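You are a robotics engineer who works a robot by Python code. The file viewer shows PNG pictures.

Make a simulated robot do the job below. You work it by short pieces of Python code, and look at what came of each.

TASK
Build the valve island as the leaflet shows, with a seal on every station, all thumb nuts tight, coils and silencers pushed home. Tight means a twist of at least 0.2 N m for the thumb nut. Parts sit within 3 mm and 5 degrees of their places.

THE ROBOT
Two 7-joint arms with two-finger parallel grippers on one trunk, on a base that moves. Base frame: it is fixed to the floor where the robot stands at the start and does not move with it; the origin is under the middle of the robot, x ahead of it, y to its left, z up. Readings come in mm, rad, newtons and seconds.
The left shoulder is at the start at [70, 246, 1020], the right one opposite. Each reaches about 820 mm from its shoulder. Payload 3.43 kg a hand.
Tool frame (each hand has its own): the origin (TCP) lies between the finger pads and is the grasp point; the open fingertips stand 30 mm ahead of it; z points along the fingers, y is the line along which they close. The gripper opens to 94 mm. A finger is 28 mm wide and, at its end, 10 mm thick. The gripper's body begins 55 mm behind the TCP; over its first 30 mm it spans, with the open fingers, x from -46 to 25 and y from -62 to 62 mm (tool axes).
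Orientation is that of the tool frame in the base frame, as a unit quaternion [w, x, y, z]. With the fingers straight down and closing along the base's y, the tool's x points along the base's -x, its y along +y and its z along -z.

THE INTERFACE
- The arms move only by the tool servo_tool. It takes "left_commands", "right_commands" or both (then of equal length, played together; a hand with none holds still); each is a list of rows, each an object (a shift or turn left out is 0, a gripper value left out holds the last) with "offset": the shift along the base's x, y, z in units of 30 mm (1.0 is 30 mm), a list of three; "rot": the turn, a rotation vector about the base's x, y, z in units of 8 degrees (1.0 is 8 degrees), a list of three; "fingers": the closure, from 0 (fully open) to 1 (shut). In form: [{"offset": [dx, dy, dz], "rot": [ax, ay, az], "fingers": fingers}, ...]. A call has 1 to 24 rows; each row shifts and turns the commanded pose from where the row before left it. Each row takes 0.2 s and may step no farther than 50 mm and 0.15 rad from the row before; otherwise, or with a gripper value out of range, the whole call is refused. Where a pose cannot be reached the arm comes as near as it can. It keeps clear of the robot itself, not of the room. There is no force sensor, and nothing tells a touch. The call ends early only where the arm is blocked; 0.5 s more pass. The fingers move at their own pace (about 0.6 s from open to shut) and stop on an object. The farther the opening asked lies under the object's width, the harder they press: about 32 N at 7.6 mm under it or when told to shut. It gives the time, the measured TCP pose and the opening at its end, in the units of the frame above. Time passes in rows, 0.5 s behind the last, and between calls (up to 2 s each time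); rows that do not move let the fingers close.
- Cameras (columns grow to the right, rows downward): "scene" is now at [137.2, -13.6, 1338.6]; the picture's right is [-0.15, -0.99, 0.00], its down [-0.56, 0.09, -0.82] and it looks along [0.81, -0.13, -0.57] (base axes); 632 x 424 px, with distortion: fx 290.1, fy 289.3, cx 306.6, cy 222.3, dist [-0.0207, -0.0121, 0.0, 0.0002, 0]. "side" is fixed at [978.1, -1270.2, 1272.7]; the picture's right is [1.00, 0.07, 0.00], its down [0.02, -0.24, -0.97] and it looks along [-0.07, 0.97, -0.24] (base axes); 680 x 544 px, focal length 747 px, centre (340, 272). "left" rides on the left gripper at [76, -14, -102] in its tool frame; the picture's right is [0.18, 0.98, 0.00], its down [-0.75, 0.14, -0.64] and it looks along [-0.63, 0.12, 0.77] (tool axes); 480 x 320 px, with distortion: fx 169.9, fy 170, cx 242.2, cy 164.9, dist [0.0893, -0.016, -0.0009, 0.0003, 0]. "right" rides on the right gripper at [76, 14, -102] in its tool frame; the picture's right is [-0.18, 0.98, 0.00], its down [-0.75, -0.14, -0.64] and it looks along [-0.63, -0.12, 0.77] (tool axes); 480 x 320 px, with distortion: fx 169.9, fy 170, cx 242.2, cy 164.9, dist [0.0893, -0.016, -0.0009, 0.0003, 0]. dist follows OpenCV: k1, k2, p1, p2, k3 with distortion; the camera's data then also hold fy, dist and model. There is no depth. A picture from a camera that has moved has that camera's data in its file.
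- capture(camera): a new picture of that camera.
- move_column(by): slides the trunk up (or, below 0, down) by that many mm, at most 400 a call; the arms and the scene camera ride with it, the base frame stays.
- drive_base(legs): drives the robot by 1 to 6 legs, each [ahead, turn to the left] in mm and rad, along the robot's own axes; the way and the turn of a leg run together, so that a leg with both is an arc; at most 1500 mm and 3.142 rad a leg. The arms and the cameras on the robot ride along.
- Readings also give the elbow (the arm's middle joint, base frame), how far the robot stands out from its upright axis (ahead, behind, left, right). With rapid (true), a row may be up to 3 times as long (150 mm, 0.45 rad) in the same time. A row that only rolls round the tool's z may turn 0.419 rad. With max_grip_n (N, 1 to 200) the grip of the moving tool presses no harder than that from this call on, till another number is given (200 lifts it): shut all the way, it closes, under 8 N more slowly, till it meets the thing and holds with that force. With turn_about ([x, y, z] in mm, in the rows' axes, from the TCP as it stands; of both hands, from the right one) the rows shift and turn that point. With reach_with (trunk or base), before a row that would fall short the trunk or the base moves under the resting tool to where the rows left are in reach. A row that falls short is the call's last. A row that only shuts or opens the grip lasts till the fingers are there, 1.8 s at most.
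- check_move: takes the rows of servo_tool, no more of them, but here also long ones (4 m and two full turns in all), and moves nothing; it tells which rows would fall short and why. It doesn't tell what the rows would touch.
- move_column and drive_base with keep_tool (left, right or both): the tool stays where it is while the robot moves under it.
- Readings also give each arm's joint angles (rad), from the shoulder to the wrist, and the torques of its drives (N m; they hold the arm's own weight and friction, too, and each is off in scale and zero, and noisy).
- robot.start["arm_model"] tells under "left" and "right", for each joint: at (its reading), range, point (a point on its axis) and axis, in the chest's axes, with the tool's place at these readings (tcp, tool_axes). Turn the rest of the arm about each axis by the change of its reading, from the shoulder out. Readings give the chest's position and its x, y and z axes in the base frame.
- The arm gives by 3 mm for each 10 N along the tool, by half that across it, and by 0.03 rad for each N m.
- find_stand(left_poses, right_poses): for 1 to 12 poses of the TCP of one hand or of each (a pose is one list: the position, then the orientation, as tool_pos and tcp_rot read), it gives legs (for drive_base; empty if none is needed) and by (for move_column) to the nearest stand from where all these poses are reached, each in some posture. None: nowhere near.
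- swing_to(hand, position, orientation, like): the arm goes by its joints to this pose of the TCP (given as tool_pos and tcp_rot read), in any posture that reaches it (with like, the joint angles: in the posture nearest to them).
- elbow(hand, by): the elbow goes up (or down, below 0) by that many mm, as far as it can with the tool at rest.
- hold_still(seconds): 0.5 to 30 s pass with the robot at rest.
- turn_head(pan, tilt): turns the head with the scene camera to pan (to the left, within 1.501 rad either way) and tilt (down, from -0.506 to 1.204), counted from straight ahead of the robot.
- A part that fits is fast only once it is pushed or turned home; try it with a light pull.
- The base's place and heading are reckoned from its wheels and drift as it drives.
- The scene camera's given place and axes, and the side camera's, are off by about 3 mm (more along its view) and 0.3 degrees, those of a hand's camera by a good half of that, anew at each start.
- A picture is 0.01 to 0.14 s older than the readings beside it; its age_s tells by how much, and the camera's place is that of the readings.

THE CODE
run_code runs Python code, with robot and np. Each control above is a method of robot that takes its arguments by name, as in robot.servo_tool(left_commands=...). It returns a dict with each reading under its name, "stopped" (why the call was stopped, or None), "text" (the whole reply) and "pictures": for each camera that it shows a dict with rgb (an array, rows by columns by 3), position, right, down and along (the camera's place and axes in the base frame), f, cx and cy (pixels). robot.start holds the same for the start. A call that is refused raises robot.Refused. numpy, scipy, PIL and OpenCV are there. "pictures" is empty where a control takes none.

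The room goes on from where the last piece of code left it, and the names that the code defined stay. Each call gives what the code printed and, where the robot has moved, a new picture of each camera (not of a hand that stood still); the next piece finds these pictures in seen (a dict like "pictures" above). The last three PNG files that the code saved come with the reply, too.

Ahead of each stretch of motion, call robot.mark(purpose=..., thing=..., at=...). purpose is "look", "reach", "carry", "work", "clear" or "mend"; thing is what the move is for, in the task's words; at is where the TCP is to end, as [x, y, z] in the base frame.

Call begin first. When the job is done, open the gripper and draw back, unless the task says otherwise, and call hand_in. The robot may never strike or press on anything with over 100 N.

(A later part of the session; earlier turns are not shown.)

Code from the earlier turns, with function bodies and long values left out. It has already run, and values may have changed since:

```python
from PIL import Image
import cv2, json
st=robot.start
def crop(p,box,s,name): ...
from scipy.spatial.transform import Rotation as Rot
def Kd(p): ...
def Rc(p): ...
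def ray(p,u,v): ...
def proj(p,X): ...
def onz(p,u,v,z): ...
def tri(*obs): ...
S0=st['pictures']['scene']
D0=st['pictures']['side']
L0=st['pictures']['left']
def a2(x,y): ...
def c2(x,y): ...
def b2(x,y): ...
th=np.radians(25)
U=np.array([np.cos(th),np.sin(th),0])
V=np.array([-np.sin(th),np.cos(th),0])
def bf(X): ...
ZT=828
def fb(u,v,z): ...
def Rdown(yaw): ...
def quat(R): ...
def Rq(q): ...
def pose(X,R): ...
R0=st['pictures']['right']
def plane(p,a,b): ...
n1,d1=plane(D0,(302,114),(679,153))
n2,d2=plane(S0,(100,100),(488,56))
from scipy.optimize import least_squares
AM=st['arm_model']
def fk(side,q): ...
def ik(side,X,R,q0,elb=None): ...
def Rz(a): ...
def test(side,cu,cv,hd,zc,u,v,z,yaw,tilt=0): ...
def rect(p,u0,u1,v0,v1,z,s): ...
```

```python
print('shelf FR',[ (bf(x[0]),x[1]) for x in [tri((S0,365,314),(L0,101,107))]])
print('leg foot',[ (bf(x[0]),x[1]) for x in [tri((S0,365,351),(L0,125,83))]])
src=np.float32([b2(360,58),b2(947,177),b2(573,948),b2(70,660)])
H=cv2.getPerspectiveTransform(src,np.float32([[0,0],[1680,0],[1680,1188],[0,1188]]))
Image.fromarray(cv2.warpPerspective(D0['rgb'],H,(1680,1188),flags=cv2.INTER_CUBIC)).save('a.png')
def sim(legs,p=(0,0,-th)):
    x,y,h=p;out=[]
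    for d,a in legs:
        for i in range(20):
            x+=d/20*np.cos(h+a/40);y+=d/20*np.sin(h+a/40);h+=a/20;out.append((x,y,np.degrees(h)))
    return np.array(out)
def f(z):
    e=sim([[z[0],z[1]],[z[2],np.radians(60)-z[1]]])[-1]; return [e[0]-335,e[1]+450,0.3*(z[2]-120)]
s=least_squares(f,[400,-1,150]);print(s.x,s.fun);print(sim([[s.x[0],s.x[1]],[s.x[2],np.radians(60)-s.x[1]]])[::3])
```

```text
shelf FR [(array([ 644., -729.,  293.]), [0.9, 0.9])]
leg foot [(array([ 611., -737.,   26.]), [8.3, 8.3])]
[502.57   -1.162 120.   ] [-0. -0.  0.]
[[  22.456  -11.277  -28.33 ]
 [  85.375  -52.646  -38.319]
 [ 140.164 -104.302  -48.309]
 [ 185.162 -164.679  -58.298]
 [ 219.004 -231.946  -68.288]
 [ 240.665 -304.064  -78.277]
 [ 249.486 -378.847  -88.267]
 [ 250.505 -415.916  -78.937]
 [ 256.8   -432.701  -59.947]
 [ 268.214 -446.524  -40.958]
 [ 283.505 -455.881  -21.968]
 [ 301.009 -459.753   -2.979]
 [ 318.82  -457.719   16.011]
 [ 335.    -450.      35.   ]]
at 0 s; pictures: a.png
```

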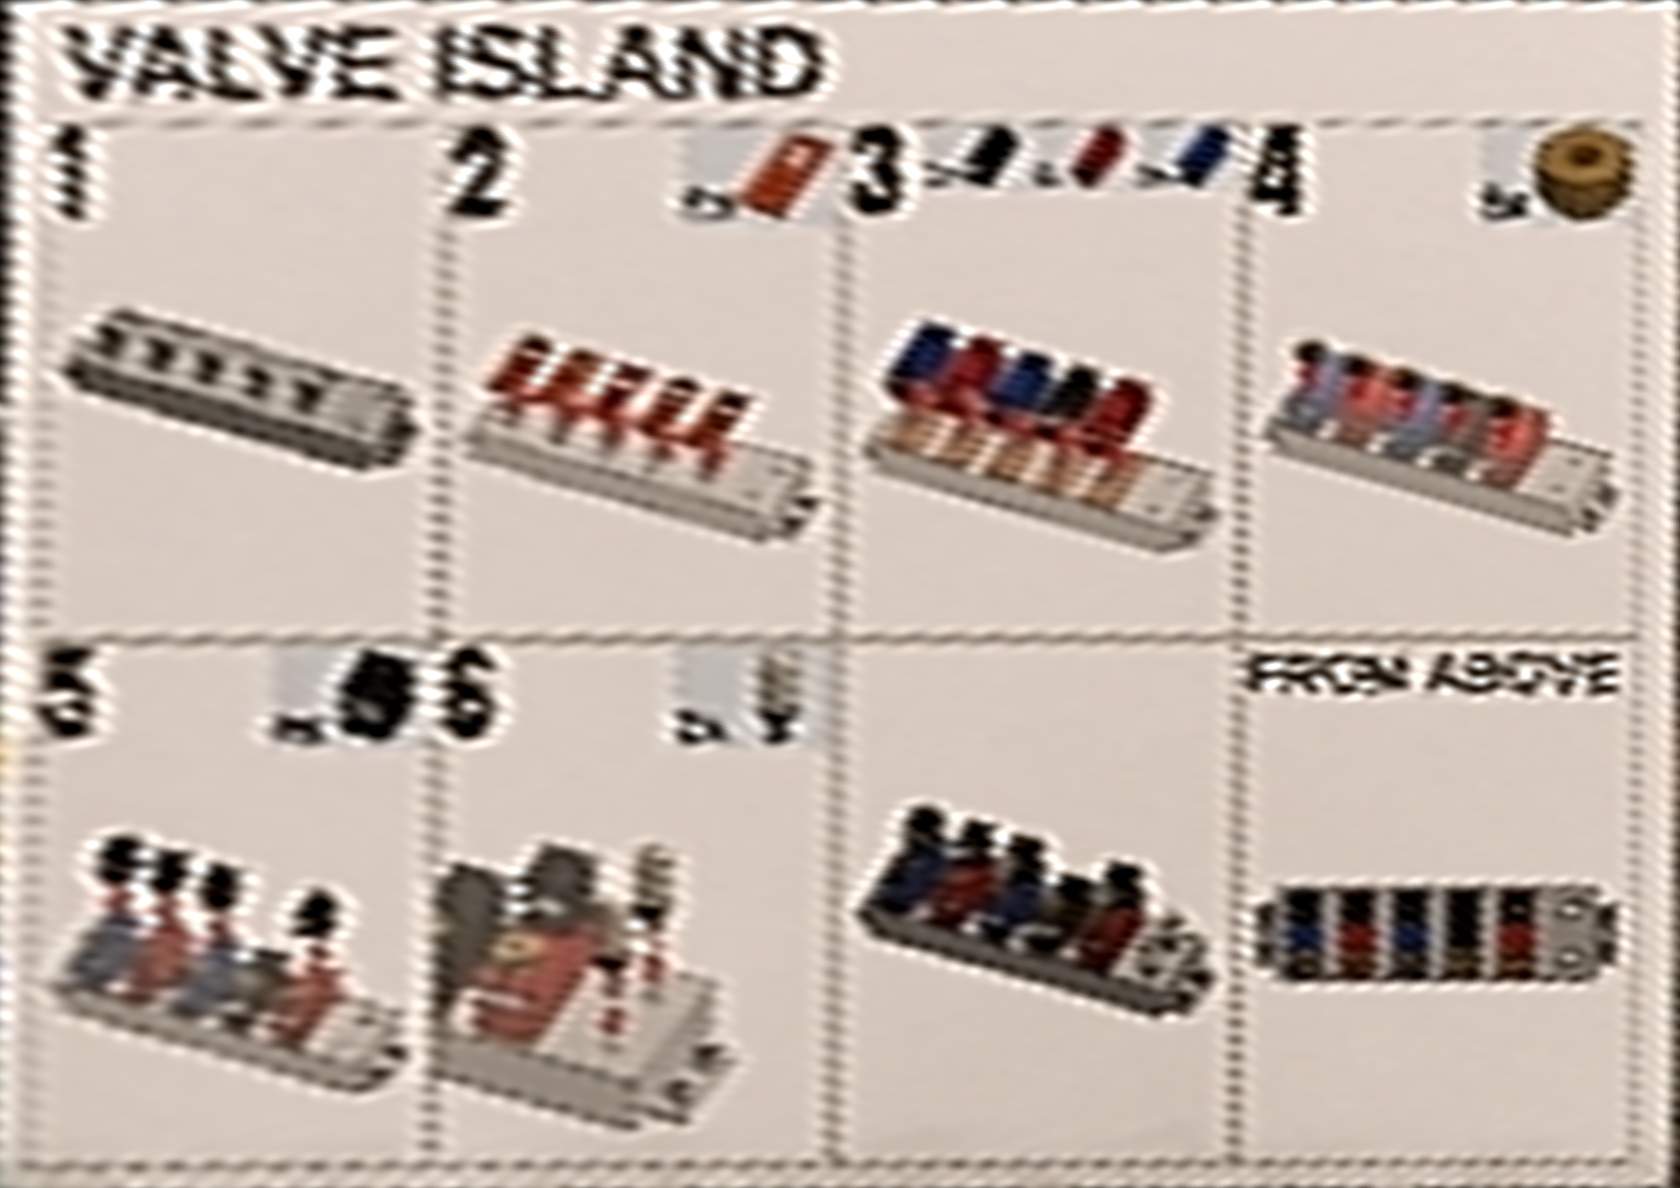

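```python
def f(z):
    e=sim([[60,z[0]],[z[1],0],[40,np.radians(60)-z[0]]])[-1]; return [e[0]-340,e[1]+450]
s=least_squares(f,[-.5,450]);legs=[[60,float(s.x[0])],[float(s.x[1]),0],[40,float(np.radians(60)-s.x[0])]];print(legs)
robot.mark(purpose='reach',thing='seal',at=fb(678,-348,1156).tolist())
r=robot.move_column(by=110)
r=robot.drive_base(legs=legs);print(r['stopped'])
r=robot.turn_head(pan=-0.6,tilt=0.85);print(r['text'])
```

```text
[[60, -0.5624061593287026], [480.6911348502166, 0], [40, 1.6096037105253003]]
None
time: 11.6
left_tool_pos: [586.2, 295.2, 1132.4]
left_tcp_rot: [0.0, -0.484, 0.875, -0.001]
left_grip_width: 94.0
left_joint angles: [2.827, 0.066, 0.117, 1.566, 0.337, -1.511, 0.564]
left_joint torques: [12.99, 0.6, 1.17, -7.04, 0.04, -0.06, 0.02]
left_elbow: [378.7, 38.2, 1394.7]
right_tool_pos: [778.6, -32.8, 1155.7]
right_tcp_rot: [-0.001, -0.484, 0.875, 0.0]
right_grip_width: 93.9
right_joint angles: [2.964, 0.548, 0.834, 2.07, 0.002, -1.672, 1.461]
right_joint torques: [6.64, -0.29, 3.91, -6.45, 0.03, -0.13, -0.03]
right_elbow: [894.0, -343.8, 1379.0]
trunk travel left (down, up): [-708.0, 132.0]
robot x, y, heading: [502.3, -258.1, 1.015]
stands out: [571.0, 272.0, 315.0, 454.0]
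chest position: [502.2, -258.8, 1127.7]
chest axes: [[0.5315, 0.8471, -0.0001], [-0.8471, 0.5315, 0.0], [0.0, 0.0001, 1.0]]
head pan, tilt: [-0.599, 0.848]
at 12 s; pictures: scene, right, left, side
```

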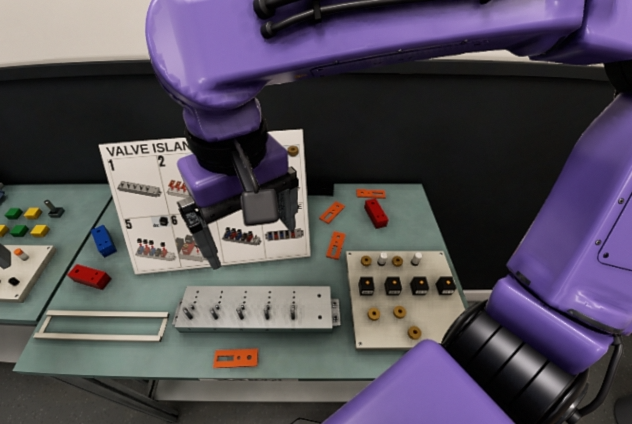

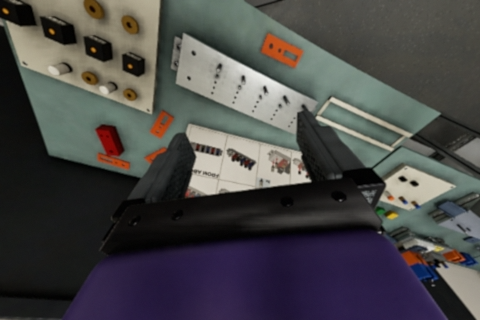

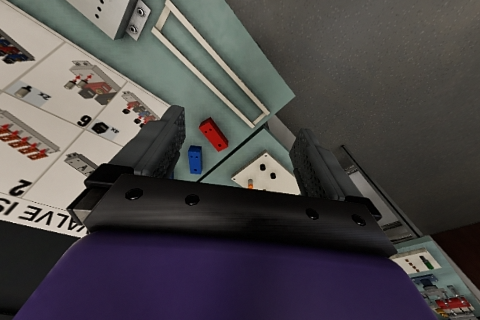

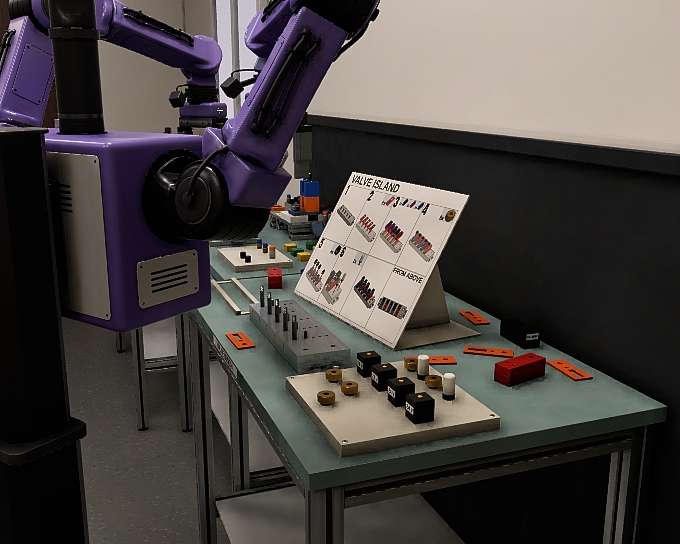

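```python
P={}
def keep(n):
    P[n]=dict(seen); return P[n]
keep('p1')
S1=seen['scene'];R1=seen['right'];L1=seen['left']
Image.fromarray(rect(S1,580,1200,-820,160,829,1.5)).save('a.png')
crop(L1,(0,0,240,240),5,'b.png')
crop(R1,(0,0,330,200),4.5,'c.png')
```

```text
at 12 s; pictures: a.png, b.png, c.png
```

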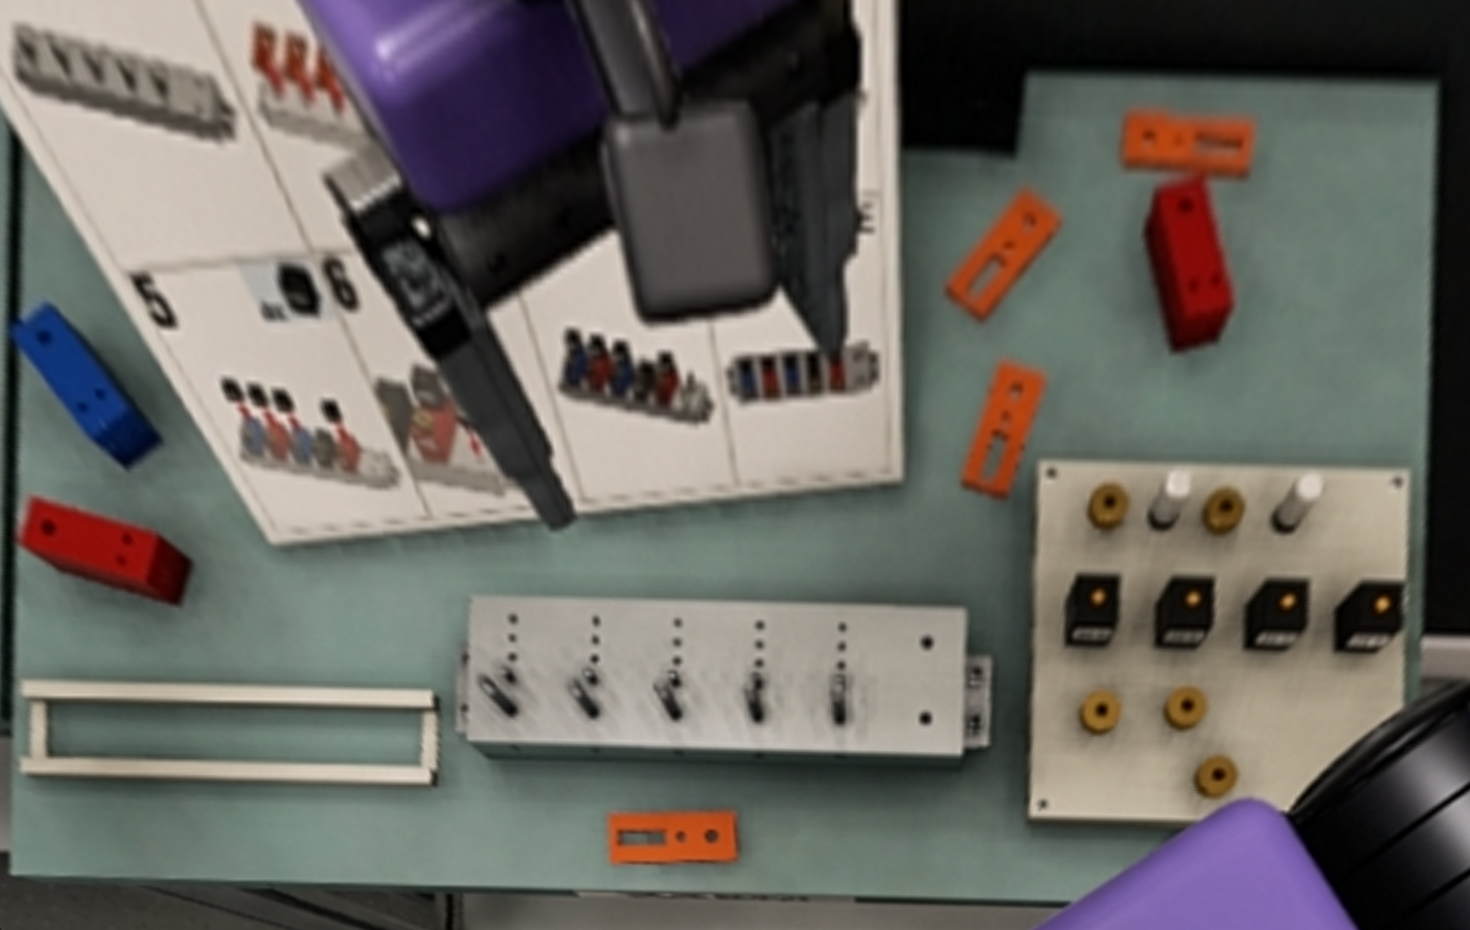

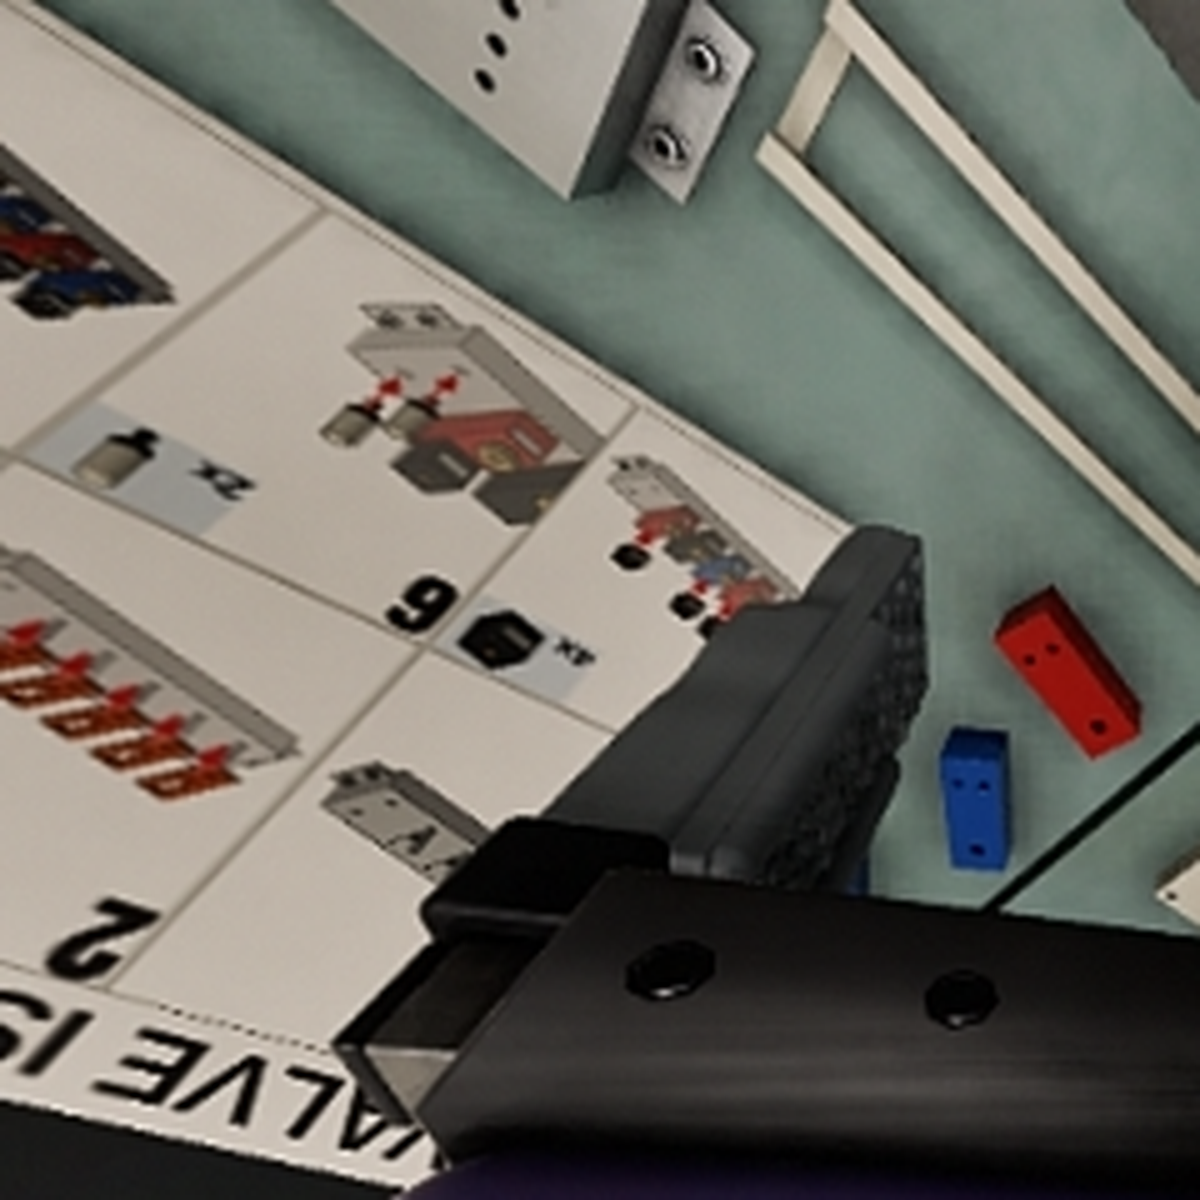

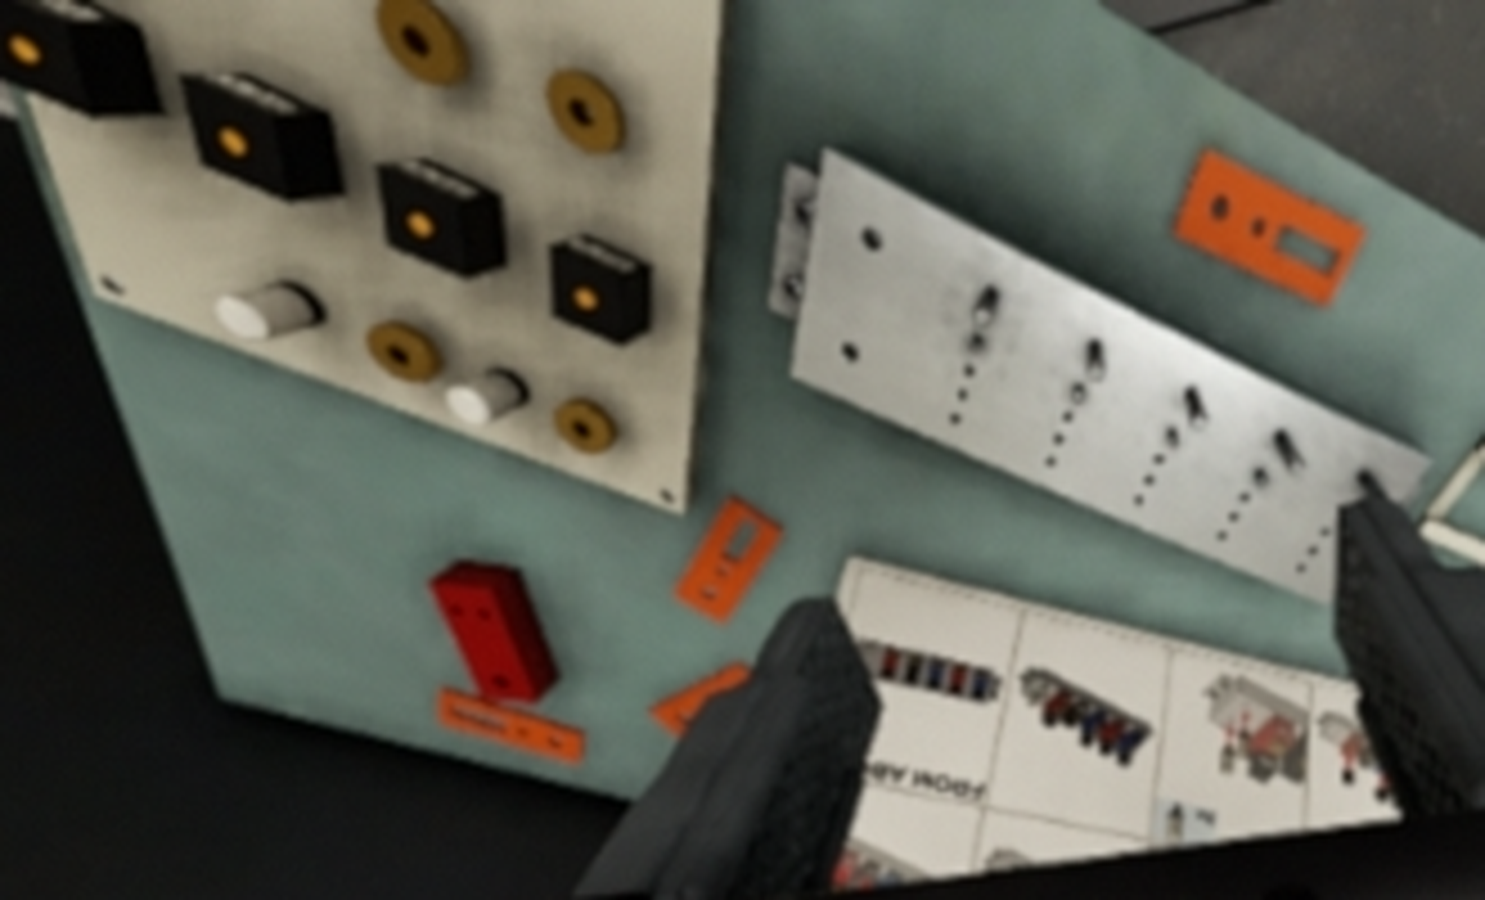

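```python
def gray(p): return p['rgb'].astype(float).mean(2)
def blob(p,uv,rad,sign=-1,img=None):
    g=gray(p) if img is None else img
    x0,y0=uv; n=int(np.ceil(rad))+1
    for it in range(2):
        xi,yi=int(round(x0)),int(round(y0))
        if xi-n<0 or yi-n<0 or xi+n>=g.shape[1] or yi+n>=g.shape[0]: return None
        W=g[yi-n:yi+n+1,xi-n:xi+n+1]; yy,xx=np.mgrid[yi-n:yi+n+1,xi-n:xi+n+1]
        m=(xx-x0)**2+(yy-y0)**2<=(rad+.7)**2
        def f(z):
            dx=xx-z[0];dy=yy-z[1]
            e=np.exp(-(((z[4]*dx+z[6]*dy)**2+(z[5]*dy)**2))**1.3)
            return (z[2]+z[7]*dx+z[8]*dy+z[3]*e-W)[m]
        bg=np.median(W[m]);pk=(W[m].min() if sign<0 else W[m].max())
        if it==0:
            k=np.argmax(sign*cv2.GaussianBlur(W,(0,0),max(.6,rad/4))[m]); xs,ys=xx[m][k],yy[m][k]
        else: xs,ys=x0,y0
        s=least_squares(f,[xs,ys,bg,pk-bg,2/rad,2/rad,0,0,0])
        x0,y0=s.x[:2]
    return np.array([x0,y0]),s.x[3],np.sqrt(np.mean(s.fun**2))
def rS(x,y): return proj(S1,fb(1200-y/1.5,160-x/1.5,829))[0]
sp={'p%d_%d'%(i+1,j):xy for i,row in enumerate([[(512,656),(512,638),(513,619)],[(595,659),(596,640),(596,621)],[(677,661),(677,642),(678,622)],[(759,663),(759,644),(760,625)],[(841,665),(841,646),(842,627)]]) for j,xy in enumerate(row)}
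sp.update(sA=(925,718),sB=(927,642))
rp={'p%d_%d'%(i+1,j):xy for i,row in enumerate([[(1325,531),(1313,550),(1301,568)],[(1245,497),(1233,517),(1222,536)],[(1160,458),(1149,479),(1138,499)],[(1069,416),(1060,439),(1050,462)],[(969,370),(962,394),(955,418)]]) for j,xy in enumerate(row)}
rp.update(sA=(871,238),sB=(850,352))
for k in sp:
    a=blob(S1,rS(*sp[k]),2.5);b=blob(R1,np.array(rp[k])/4.5-.5,2.5 if k[0]=='p' else 4)
    X,e=tri((S1,*a[0]),(R1,*b[0]));print(k,X.round(1),e,onz(S1,*a[0],858).round(1),onz(R1,*b[0],858).round(1))
print(bf(onz(L1,171.5,176,858)))
```

```text
Traceback (most recent call last):
  File "code9", line 29, in <module>
    X,e=tri((S1,*a[0]),(R1,*b[0]));print(k,X.round(1),e,onz(S1,*a[0],858).round(1),onz(R1,*b[0],858).round(1))
                            ~^^^
TypeError: 'NoneType' object is not subscriptable
at 12 s; pictures: none, as the robot has not moved
```

```python
def blob(p,uv,rad,sign=-1,img=None):
    g=gray(p) if img is None else img
    x0,y0=uv; n=int(np.ceil(rad))+1
    for it in range(2):
        xi,yi=int(round(x0)),int(round(y0))
        if xi-n<0 or yi-n<0 or xi+n>=g.shape[1] or yi+n>=g.shape[0]: return None
        W=g[yi-n:yi+n+1,xi-n:xi+n+1]; yy,xx=np.mgrid[yi-n:yi+n+1,xi-n:xi+n+1]
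        m=(xx-x0)**2+(yy-y0)**2<=(rad+.7)**2
        def f(z):
            dx=xx-z[0];dy=yy-z[1]
            e=np.exp(-(((z[4]*dx+z[6]*dy)**2+(z[5]*dy)**2))**1.3)
            return (z[2]+z[3]*e-W)[m]
        bg=np.median(W[m]);pk=(W[m].min() if sign<0 else W[m].max())
        if it==0:
            k=np.argmax(sign*cv2.GaussianBlur(W,(0,0),max(.6,rad/4))[m]); xs,ys=float(xx[m][k]),float(yy[m][k])
        else: xs,ys=x0,y0
        s=least_squares(f,[xs,ys,bg,pk-bg,2/rad,2/rad,0],bounds=([xs-rad/2,ys-rad/2,-300,-400,.5/rad,.5/rad,-2],[xs+rad/2,ys+rad/2,400,400,3,3,2]))
        x0,y0=s.x[:2]
    return np.array([x0,y0]),s.x[3],np.sqrt(np.mean(s.fun**2))
for k in sp:
    a=blob(S1,rS(*sp[k]),2.5);b=blob(R1,np.array(rp[k])/4.5-.5,2.5 if k[0]=='p' else 4)
    X,e=tri((S1,*a[0]),(R1,*b[0]));print(k,X.round(1),e,onz(S1,*a[0],858).round(1),onz(R1,*b[0],858).round(1))
print(bf(onz(L1,171.5,176,858)))
```

```text
p1_0 [744.5 111.1 910.5] [0.3, 0.3] [759.1 141.  858. ] [747.3 141.6 858. ]
p1_1 [765.7 133.5 872.6] [3.5, 3.5] [770.3 146.1 858. ] [767.3 137.8 858. ]
p1_2 [775.3 135.9 876.3] [3.5, 3.5] [781.4 150.9 858. ] [777.7 142.4 858. ]
p2_0 [774.1  80.7 878. ] [2.6, 2.6] [780.1  93.3 858. ] [777.2  86.8 858. ]
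p2_1 [783.4  83.2 882.3] [2.4, 2.4] [791.3  97.9 858. ] [787.6  91.6 858. ]
p2_2 [793.7  86.9 883.4] [2.5, 2.5] [802.4 102.6 858. ] [798.7  96.  858. ]
p3_0 [792.7  33.6 883.2] [1.5, 1.5] [801.1  45.4 858. ] [797.8  40.3 858. ]
p3_1 [801.9  37.1 886.3] [1.6, 1.6] [811.8  50.3 858. ] [808.3  45.1 858. ]
p3_2 [811.1  39.8 890.6] [1.6, 1.6] [823.3  55.2 858. ] [819.3  49.6 858. ]
p4_0 [811.4 -11.7 885.3] [0.5, 0.5] [821.7  -2.5 858. ] [818.   -6.5 858. ]
p4_1 [821.   -7.9 887.2] [0.6, 0.6] [832.6   2.3 858. ] [828.9  -2.  858. ]
p4_2 [830.4  -3.9 889.9] [0.3, 0.3] [843.8   7.2 858. ] [839.6   3.2 858. ]
p5_0 [837.6 -52.9 860. ] [0.3, 0.3] [838.2 -52.2 858. ] [838.5 -52.9 858. ]
p5_1 [841.8 -51.2 883. ] [0.8, 0.8] [853.5 -45.5 858. ] [848.9 -48.1 858. ]
p5_2 [852.  -46.9 884.1] [0.9, 0.9] [864.9 -40.7 858. ] [860.1 -43.4 858. ]
sA [ 829.4 -113.7  869. ] [1.0, 1.0] [ 834.9 -112.8  858. ] [ 831.5 -113.8  858. ]
sB [869.1 -95.5 874.8] [1.5, 1.5] [878.8 -93.5 858. ] [874.  -94.9 858. ]
[1007.   59.  858.]
at 12 s; pictures: none, as the robot has not moved
```

```python
from scipy.spatial.transform import Slerp
from scipy.interpolate import PchipInterpolator
LAST=r
LOG=[]
def meas(side,r=None):
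    r=r or LAST
    return np.array(r[side+'_tool_pos'],float),Rq(r[side+'_tcp_rot'])
CMD={s:list(meas(s))+[0.0] for s in ('left','right')}
def w2f(w): return float(np.clip(1-w/94.,0,1))
def plan(side,wps,vmax=40,wmax=0.13,ease=True,nmin=2,start=None):
    """wps: list of (X,R,fingers or None); smooth path through them"""
    X0,Ra,f0=start or CMD[side]
    Xs=[np.array(X0,float)];rv=[np.zeros(3)];Rs=[Ra];fs=[f0];T=[0]
    for X,R,f in wps:
        X=Xs[-1] if X is None else np.array(X,float);R=Rs[-1] if R is None else R
        d=np.linalg.norm(X-Xs[-1]);a=np.linalg.norm(Rot.from_matrix(R@Rs[-1].T).as_rotvec())
        T.append(T[-1]+max(d/vmax,a/wmax,1e-3));Xs.append(X);Rs.append(R);fs.append(fs[-1] if f is None else f)
    T=np.array(T);Xs=np.array(Xs)
    if len(T)>2:
        B=np.array([U,V,[0,0,1.]]);pc=PchipInterpolator(T,Xs@B.T);px=lambda t:pc(t)@B
    else: px=lambda t:Xs[0]+np.outer(t/T[-1],Xs[1]-Xs[0])
    sl=Slerp(T,Rot.from_matrix(np.array(Rs)))
    n=max(nmin,int(np.ceil(T[-1]+(1.5 if ease else 0))))
    while True:
        w=np.ones(n)
        if ease and n>=4: w[0]=.5;w[-1]=.3;w[-2]=.7
        t=np.clip(np.cumsum(w)/w.sum()*T[-1],0,T[-1])
        PX=np.vstack([Xs[0],px(t)]);PR=np.concatenate([[Ra],sl(t).as_matrix()]);PF=np.interp(t,T,fs)
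        dX=np.diff(PX,axis=0);dR=np.array([Rot.from_matrix(PR[i+1]@PR[i].T).as_rotvec() for i in range(n)])
        if np.linalg.norm(dX,axis=1).max()<49 and np.linalg.norm(dR,axis=1).max()<max(.148,wmax*1.03): break
        n+=1
    rows=[dict(offset=(dX[i]/30).tolist(),rot=(dR[i]/np.radians(8)).tolist(),fingers=float(PF[i])) for i in range(n)]
    return rows,[Xs[-1],Rs[-1],fs[-1]]
def rep(side):
    X,R=meas(side);e=X-CMD[side][0]
    print(side,'t',LAST['time'],'uvz',np.array([X@U,X@V,X[2]]).round(1),'err',np.array([e@U,e@V,e[2]]).round(1),'rot err',np.degrees(Rot.from_matrix(R@CMD[side][1].T).as_rotvec()).round(2),'w',LAST[side+'_grip_width'],'q',np.array(LAST[side+'_joint angles']).round(2),'elb',bf(np.array(LAST[side+'_elbow'])),'stop',LAST['stopped'])
def send(rw,ends,**kw):
    global LAST
    n=max(len(v) for v in rw.values())
    for s in rw: rw[s]=rw[s]+[dict(offset=[0,0,0])]*(n-len(rw[s]))
    k=int(np.ceil(n/24));m=int(np.ceil(n/k))
    for i in range(0,n,m):
        LAST=robot.servo_tool(**{s+'_commands':v[i:i+m] for s,v in rw.items()},**kw);LOG.append(LAST)
        if LAST['stopped']:
            print('STOPPED',LAST['stopped'],LAST['text'])
            for s in rw: CMD[s]=list(meas(s))+[ends[s][2]]
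            raise RuntimeError('stopped')
    for s in rw: CMD[s]=ends[s];rep(s)
    return LAST
def go(side,wps,kw={},**k):
    rows,e=plan(side,wps,**k); return send({side:rows},{side:e},**kw)
def chk(side,wps,**k):
    rows,e=plan(side,wps,**k); print(len(rows),robot.check_move(**{side+'_commands':rows[:24]})['text'])
def grip(side,f,**kw):
    return send({side:[dict(fingers=float(f))]},{side:[CMD[side][0],CMD[side][1],f]},**kw)
for nm,p,a,b in [('R1',R1,np.array((1219,207))/4.5-.5,np.array((1308,251))/4.5-.5),('S1',S1,rS(711,836),rS(640,837))]:
    A=onz(p,*a,831);B=onz(p,*b,831);print(nm,bf(A),bf(B),np.degrees(np.arctan2(*(B-A)[1::-1])))
th=np.radians(23.6)
U=np.array([np.cos(th),np.sin(th),0]);V=np.array([-np.sin(th),np.cos(th),0])
def Rb(yaw,tilt=0): return Rdown(th+np.radians(yaw))@Rot.from_euler('y',np.radians(tilt)).as_matrix()
C=(onz(R1,*(np.array((1268,228))/4.5-.5),831));print(bf(C))
wp=[(C+[0,0,100],Rb(91),w2f(56))]
chk('right',wp)
```

```text
R1 [ 640. -318.  831.] [ 639. -272.  831.] 116.16214972962014
S1 [ 642. -314.  831.] [ 641. -267.  831.] 115.80692945617028
[ 645. -278.  831.]
10 every row is in reach
at 12 s; pictures: scene, side
```

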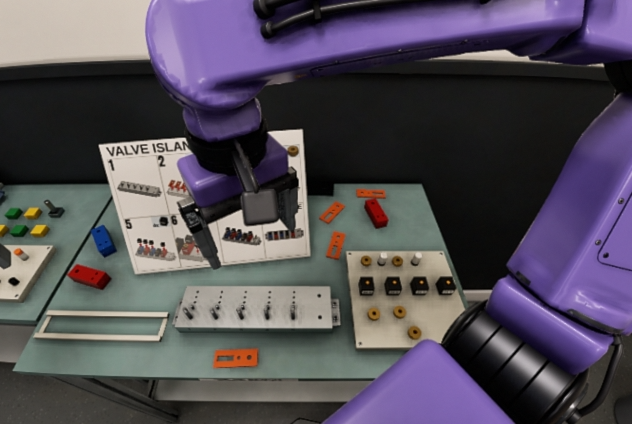

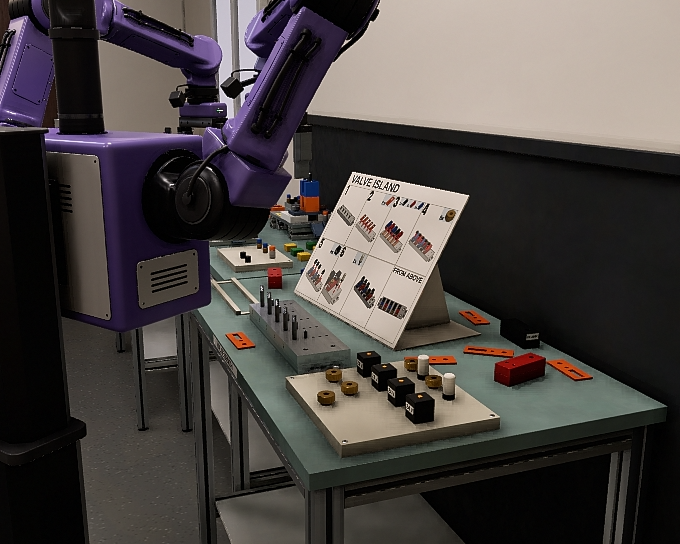

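```python
robot.mark(purpose='reach',thing='seal',at=(C+[0,0,28]).tolist())
go('right',[(C+[0,0,100],Rb(92.4),w2f(56))])
print(LAST['text']);print(LAST['pictures'].keys())
```

```text
right t 14.4 uvz [ 644.5 -276.1  930.7] err [-0.8  1.7 -0.3] rot err [ 0.04 -0.16 -0.01] w 56.5 q [ 2.19  0.36  1.06  2.2  -0.87 -1.24  0.92] elb [ 790. -534. 1278.] stop None
time: 14.4
left_tool_pos: [586.2, 295.2, 1132.4]
left_tcp_rot: [0.0, -0.484, 0.875, -0.001]
left_grip_width: 94.0
left_joint angles: [2.827, 0.066, 0.119, 1.566, 0.339, -1.513, 0.564]
left_joint torques: [12.83, 0.89, 1.25, -7.28, 0.07, -0.05, 0.02]
left_elbow: [379.1, 39.7, 1392.6]
right_tool_pos: [701.1, 5.0, 930.7]
right_tcp_rot: [-0.001, 0.848, -0.53, 0.001]
right_grip_width: 56.5
right_joint angles: [2.189, 0.358, 1.058, 2.196, -0.867, -1.236, 0.915]
right_joint torques: [11.33, 1.34, 6.32, -2.39, 0.08, -0.06, 0.05]
right_elbow: [937.8, -172.9, 1277.9]
right joints allow a turn about the tool's z of: [3.142, -4.712]
trunk travel left (down, up): [-708.0, 132.0]
robot x, y, heading: [502.3, -258.1, 1.015]
stands out: [571.0, 272.0, 315.0, 394.0]
chest position: [502.2, -260.6, 1126.3]
chest axes: [[0.5314, 0.8471, -0.0001], [-0.8471, 0.5314, 0.0], [0.0, 0.0001, 1.0]]
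head pan, tilt: [-0.6, 0.848]
dict_keys([])
at 14 s; pictures: scene, right, side
```

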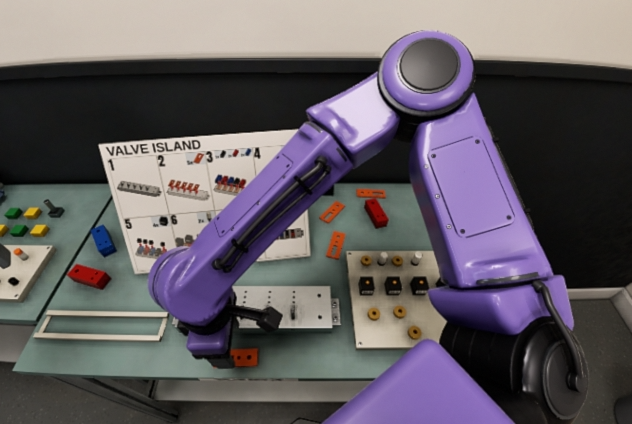

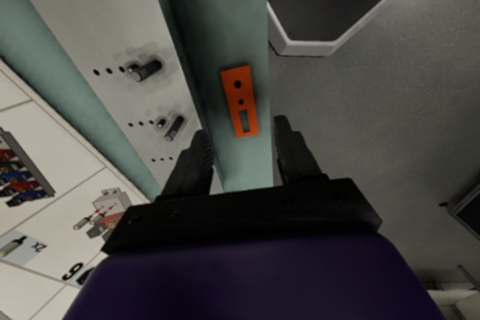

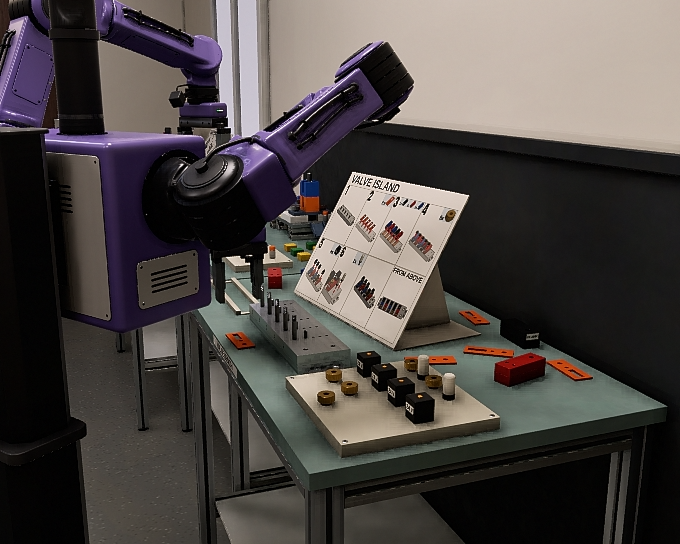

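```python
keep('p2');R2=seen['right']
def snap(side,name):
    p=dict(seen[side]);p['tcp']=meas(side);p['cmd']=[np.array(CMD[side][0]),np.array(CMD[side][1])];p['side']=side;p['w']=LAST[side+'_grip_width'];PIC[name]=p;return p
PIC={}
R2=snap('right','r2')
R1=dict(R1);R1['tcp']=meas('right',r);R1['side']='right';PIC['r1']=R1
L1=dict(L1);L1['tcp']=meas('left',r);L1['side']='left';PIC['l1']=L1
for p in (R1,R2,L1):
    X,R=p['tcp'];print(R.T@(p['position']-X),Rc(p)@R)
crop(R2,(80,30,340,200),6,'a.png')
```

```text
[  75.761   15.013 -102.153] [[-0.184  0.983  0.   ]
 [-0.752 -0.14  -0.644]
 [-0.633 -0.118  0.765]]
[  77.174   13.615 -101.489] [[-0.182  0.983  0.   ]
 [-0.754 -0.139 -0.642]
 [-0.632 -0.117  0.766]]
[  78.243  -12.609 -103.102] [[ 0.181  0.983 -0.   ]
 [-0.752  0.139 -0.644]
 [-0.634  0.117  0.765]]
at 14 s; pictures: a.png
```

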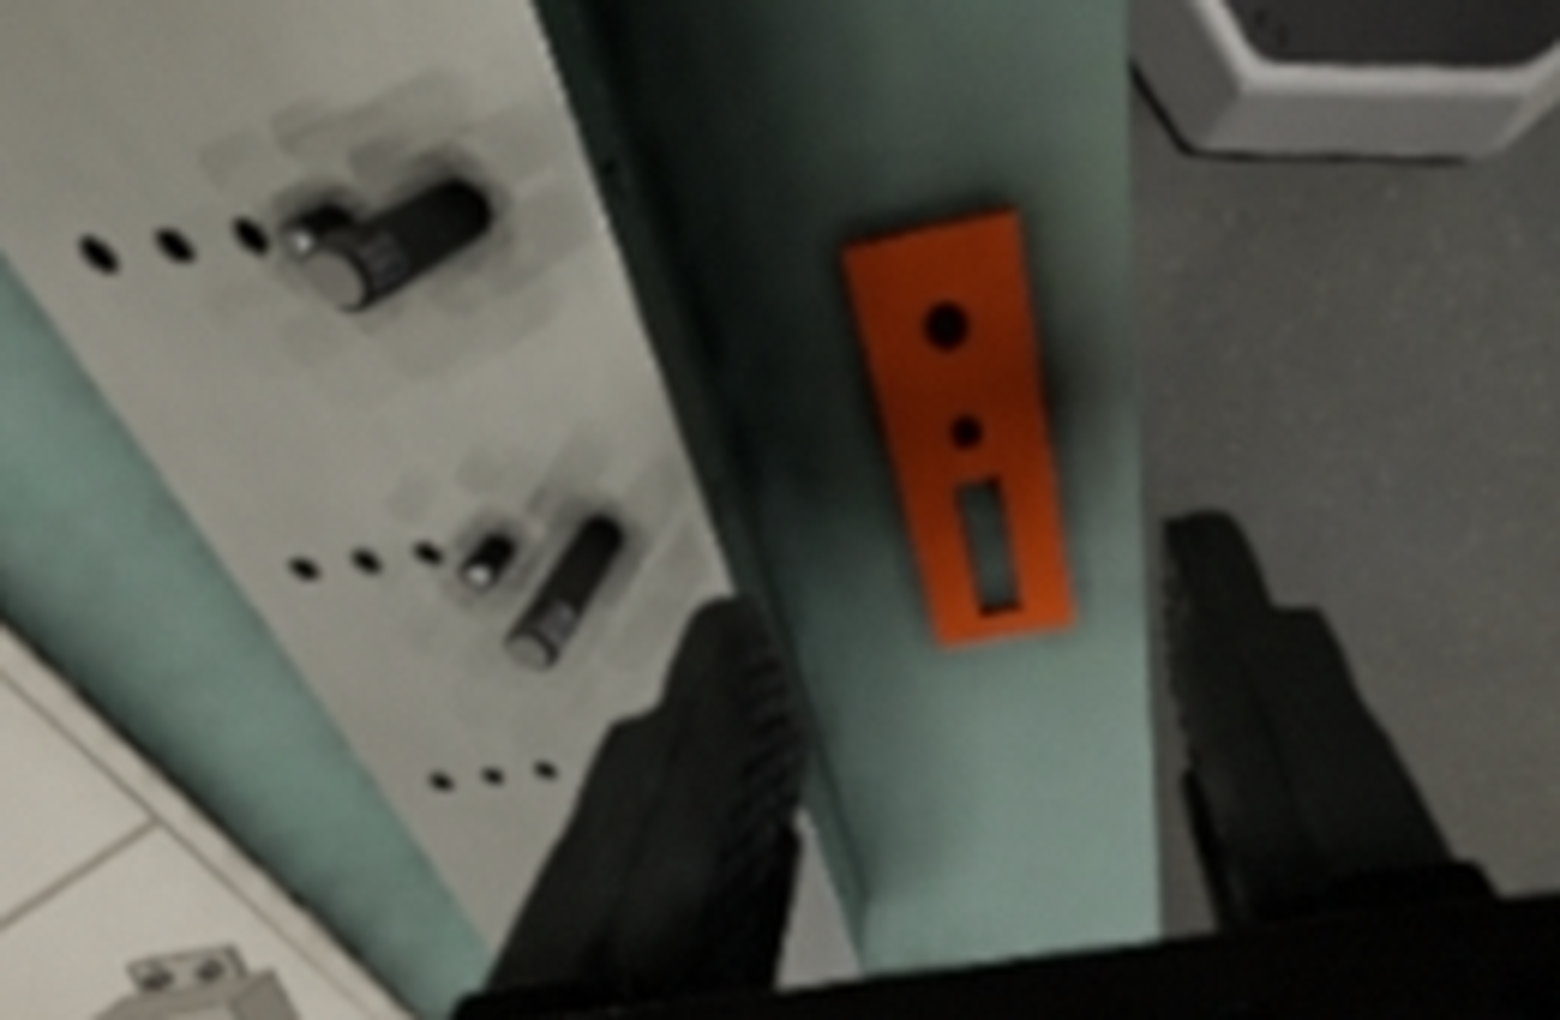

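```python
def bf1(X): return np.array([X@U,X@V,X[2]]).round(1)
def q2(x,y): return np.array([80+x/6-.5,30+y/6-.5])
r2p={'p3_2':(99,254),'p3_1':(174,245),'p3_0':(251,235),'p2_2':(303,569),'p2_1':(366,561),'p2_0':(427,552),'p1_2':(441,781),'p1_1':(493,776),'p1_0':(546,770)}
for k in r2p:
    a=blob(R2,q2(*r2p[k]),4 if k[1]=='3' else 3);b=blob(R1,np.array(rp[k])/4.5-.5,2.5)
    X,e=tri((R2,*a[0]),(R1,*b[0]));print(k,bf1(X),e,bf1(onz(R2,*a[0],858)),bf1(onz(R1,*b[0],858)))
for n,a,b in [('hole',(946,326),(1219,207)),('pin',(966,432),(1260,227)),('c1',(842,247),(1174,236)),('c2',(1018,207),(1210,149)),('c3',(1075,627),(1367,229)),('c4',(940,647),(1328,308))]:
    X,e=tri((R2,*q2(*a)),(R1,*(np.array(b)/4.5-.5)));print(n,bf1(X),e,bf1(onz(R2,*q2(*a),831)))
for n,a in [('stud3 top',(333,277)),('stud2 top',(531,650))]:
    print(n,[bf1(onz(R2,*q2(*a),z)) for z in (898,900,902,904)])
for n,a in [('pin3 top',(303,238)),('pin2 top',(480,573))]:
    print(n,[bf1(onz(R2,*q2(*a),z)) for z in (868,870,872,874)])
print(bf1(onz(R2,*q2(461,207),858)),bf1(onz(R2,*q2(602,534),858)))
```

```text
p3_2 [ 750.3 -314.   893.9] [23.5, 23.5] [ 767.3 -332.3  858. ] [ 770.7 -282.6  858. ]
p3_1 [ 737.3 -314.9  899.5] [23.5, 23.5] [ 755.8 -332.3  858. ] [ 758.8 -282.3  858. ]
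p3_0 [ 725.1 -315.8  904.8] [23.3, 23.3] [ 744.2 -332.3  858. ] [ 747.3 -282.5  858. ]
p2_2 [ 772.7 -255.3  853.4] [23.9, 23.9] [ 767.1 -282.7  858. ] [ 770.4 -231.8  858. ]
p2_1 [ 761.7 -254.4  851.3] [24.2, 24.2] [ 755.6 -282.8  858. ] [ 758.4 -231.4  858. ]
p2_0 [ 752.2 -252.6  846.1] [24.0, 24.0] [ 744.  -282.9  858. ] [ 747.  -231.6  858. ]
p1_2 [ 791.  -183.8  819.2] [22.0, 22.0] [ 766.8 -233.4  858. ] [ 769.7 -180.8  858. ]
p1_1 [ 782.  -179.1  810.9] [21.5, 21.5] [ 755.6 -233.4  858. ] [ 758.3 -180.9  858. ]
p1_0 [ 762.5 -176.8  818.2] [27.6, 27.6] [ 744.1 -233.4  858. ] [ 741.5 -169.4  858. ]
hole [ 647.1 -302.9  836.2] [0.0, 0.0] [ 647.4 -301.6  831. ]
pin [ 646.9 -279.6  822.7] [0.2, 0.2] [ 646.6 -282.6  831. ]
c1 [ 665.5 -313.6  816.5] [0.2, 0.2] [ 663.3 -316.1  831. ]
c2 [ 632.3 -309.8  786.8] [0.1, 0.1] [ 632.5 -317.7  831. ]
c3 [ 628.6 -235.4  828.1] [0.2, 0.2] [ 628.9 -237.1  831. ]
c4 [ 660.8 -231.4  822.5] [0.2, 0.2] [ 659.5 -236.3  831. ]
stud3 top [array([ 712.4, -332.5,  898. ]), array([ 711.2, -332.9,  900. ]), array([ 710. , -333.2,  902. ]), array([ 708.9, -333.5,  904. ])]
stud2 top [array([ 711.5, -282.9,  898. ]), array([ 710.4, -284. ,  900. ]), array([ 709.2, -285.1,  902. ]), array([ 708.1, -286.1,  904. ])]
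pin3 top [array([ 731.2, -332.7,  868. ]), array([ 730.1, -332.9,  870. ]), array([ 728.9, -333.2,  872. ]), array([ 727.7, -333.5,  874. ])]
pin2 top [array([ 731. , -282.7,  868. ]), array([ 729.8, -283.5,  870. ]), array([ 728.6, -284.4,  872. ]), array([ 727.4, -285.3,  874. ])]
[ 712.7 -332.6  858. ] [ 712.2 -282.9  858. ]
at 14 s; pictures: none, as the robot has not moved
```

```python
r2p={'p%d_%s'%(int(k[1])+1,k[3]):v for k,v in r2p.items()}
for k in r2p:
    a=blob(R2,q2(*r2p[k]),4 if k[1]=='4' else 3);b=blob(R1,np.array(rp[k])/4.5-.5,2.5);c=blob(S1,rS(*sp[k]),2.5)
    X,e=tri((R2,*a[0]),(R1,*b[0]));print(k,bf1(X),e, bf1(tri((R2,*a[0]),(S1,*c[0]))[0]))
crop(seen['side'],(190,230,330,370),8,'a.png')
```

```text
p4_2 [ 773.6 -331.9  849.8] [0.6, 0.6] [ 777.9 -341.9  845. ]
p4_1 [ 761.2 -332.2  850.3] [0.8, 0.8] [ 765.1 -335.8  844.2]
p4_0 [ 749.2 -332.   850. ] [0.6, 0.6] [ 737.  -342.6  870.1]
p3_2 [ 773.  -280.3  850.5] [0.7, 0.7] [ 767.1 -287.1  861.8]
p3_1 [ 760.9 -280.2  850.6] [0.5, 0.5] [ 734.5 -305.4  900.7]
p3_0 [ 749.4 -280.1  850. ] [0.6, 0.6] [ 717.2 -304.5  906.2]
p2_2 [ 772.5 -228.9  850.9] [0.5, 0.5] [ 770.1 -235.   858.6]
p2_1 [ 760.5 -228.8  851.1] [0.2, 0.2] [ 729.4 -262.8  899.6]
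p2_0 [ 748.7 -228.9  851.1] [0.4, 0.4] [ 734.9 -245.6  875.3]
at 14 s; pictures: a.png
```

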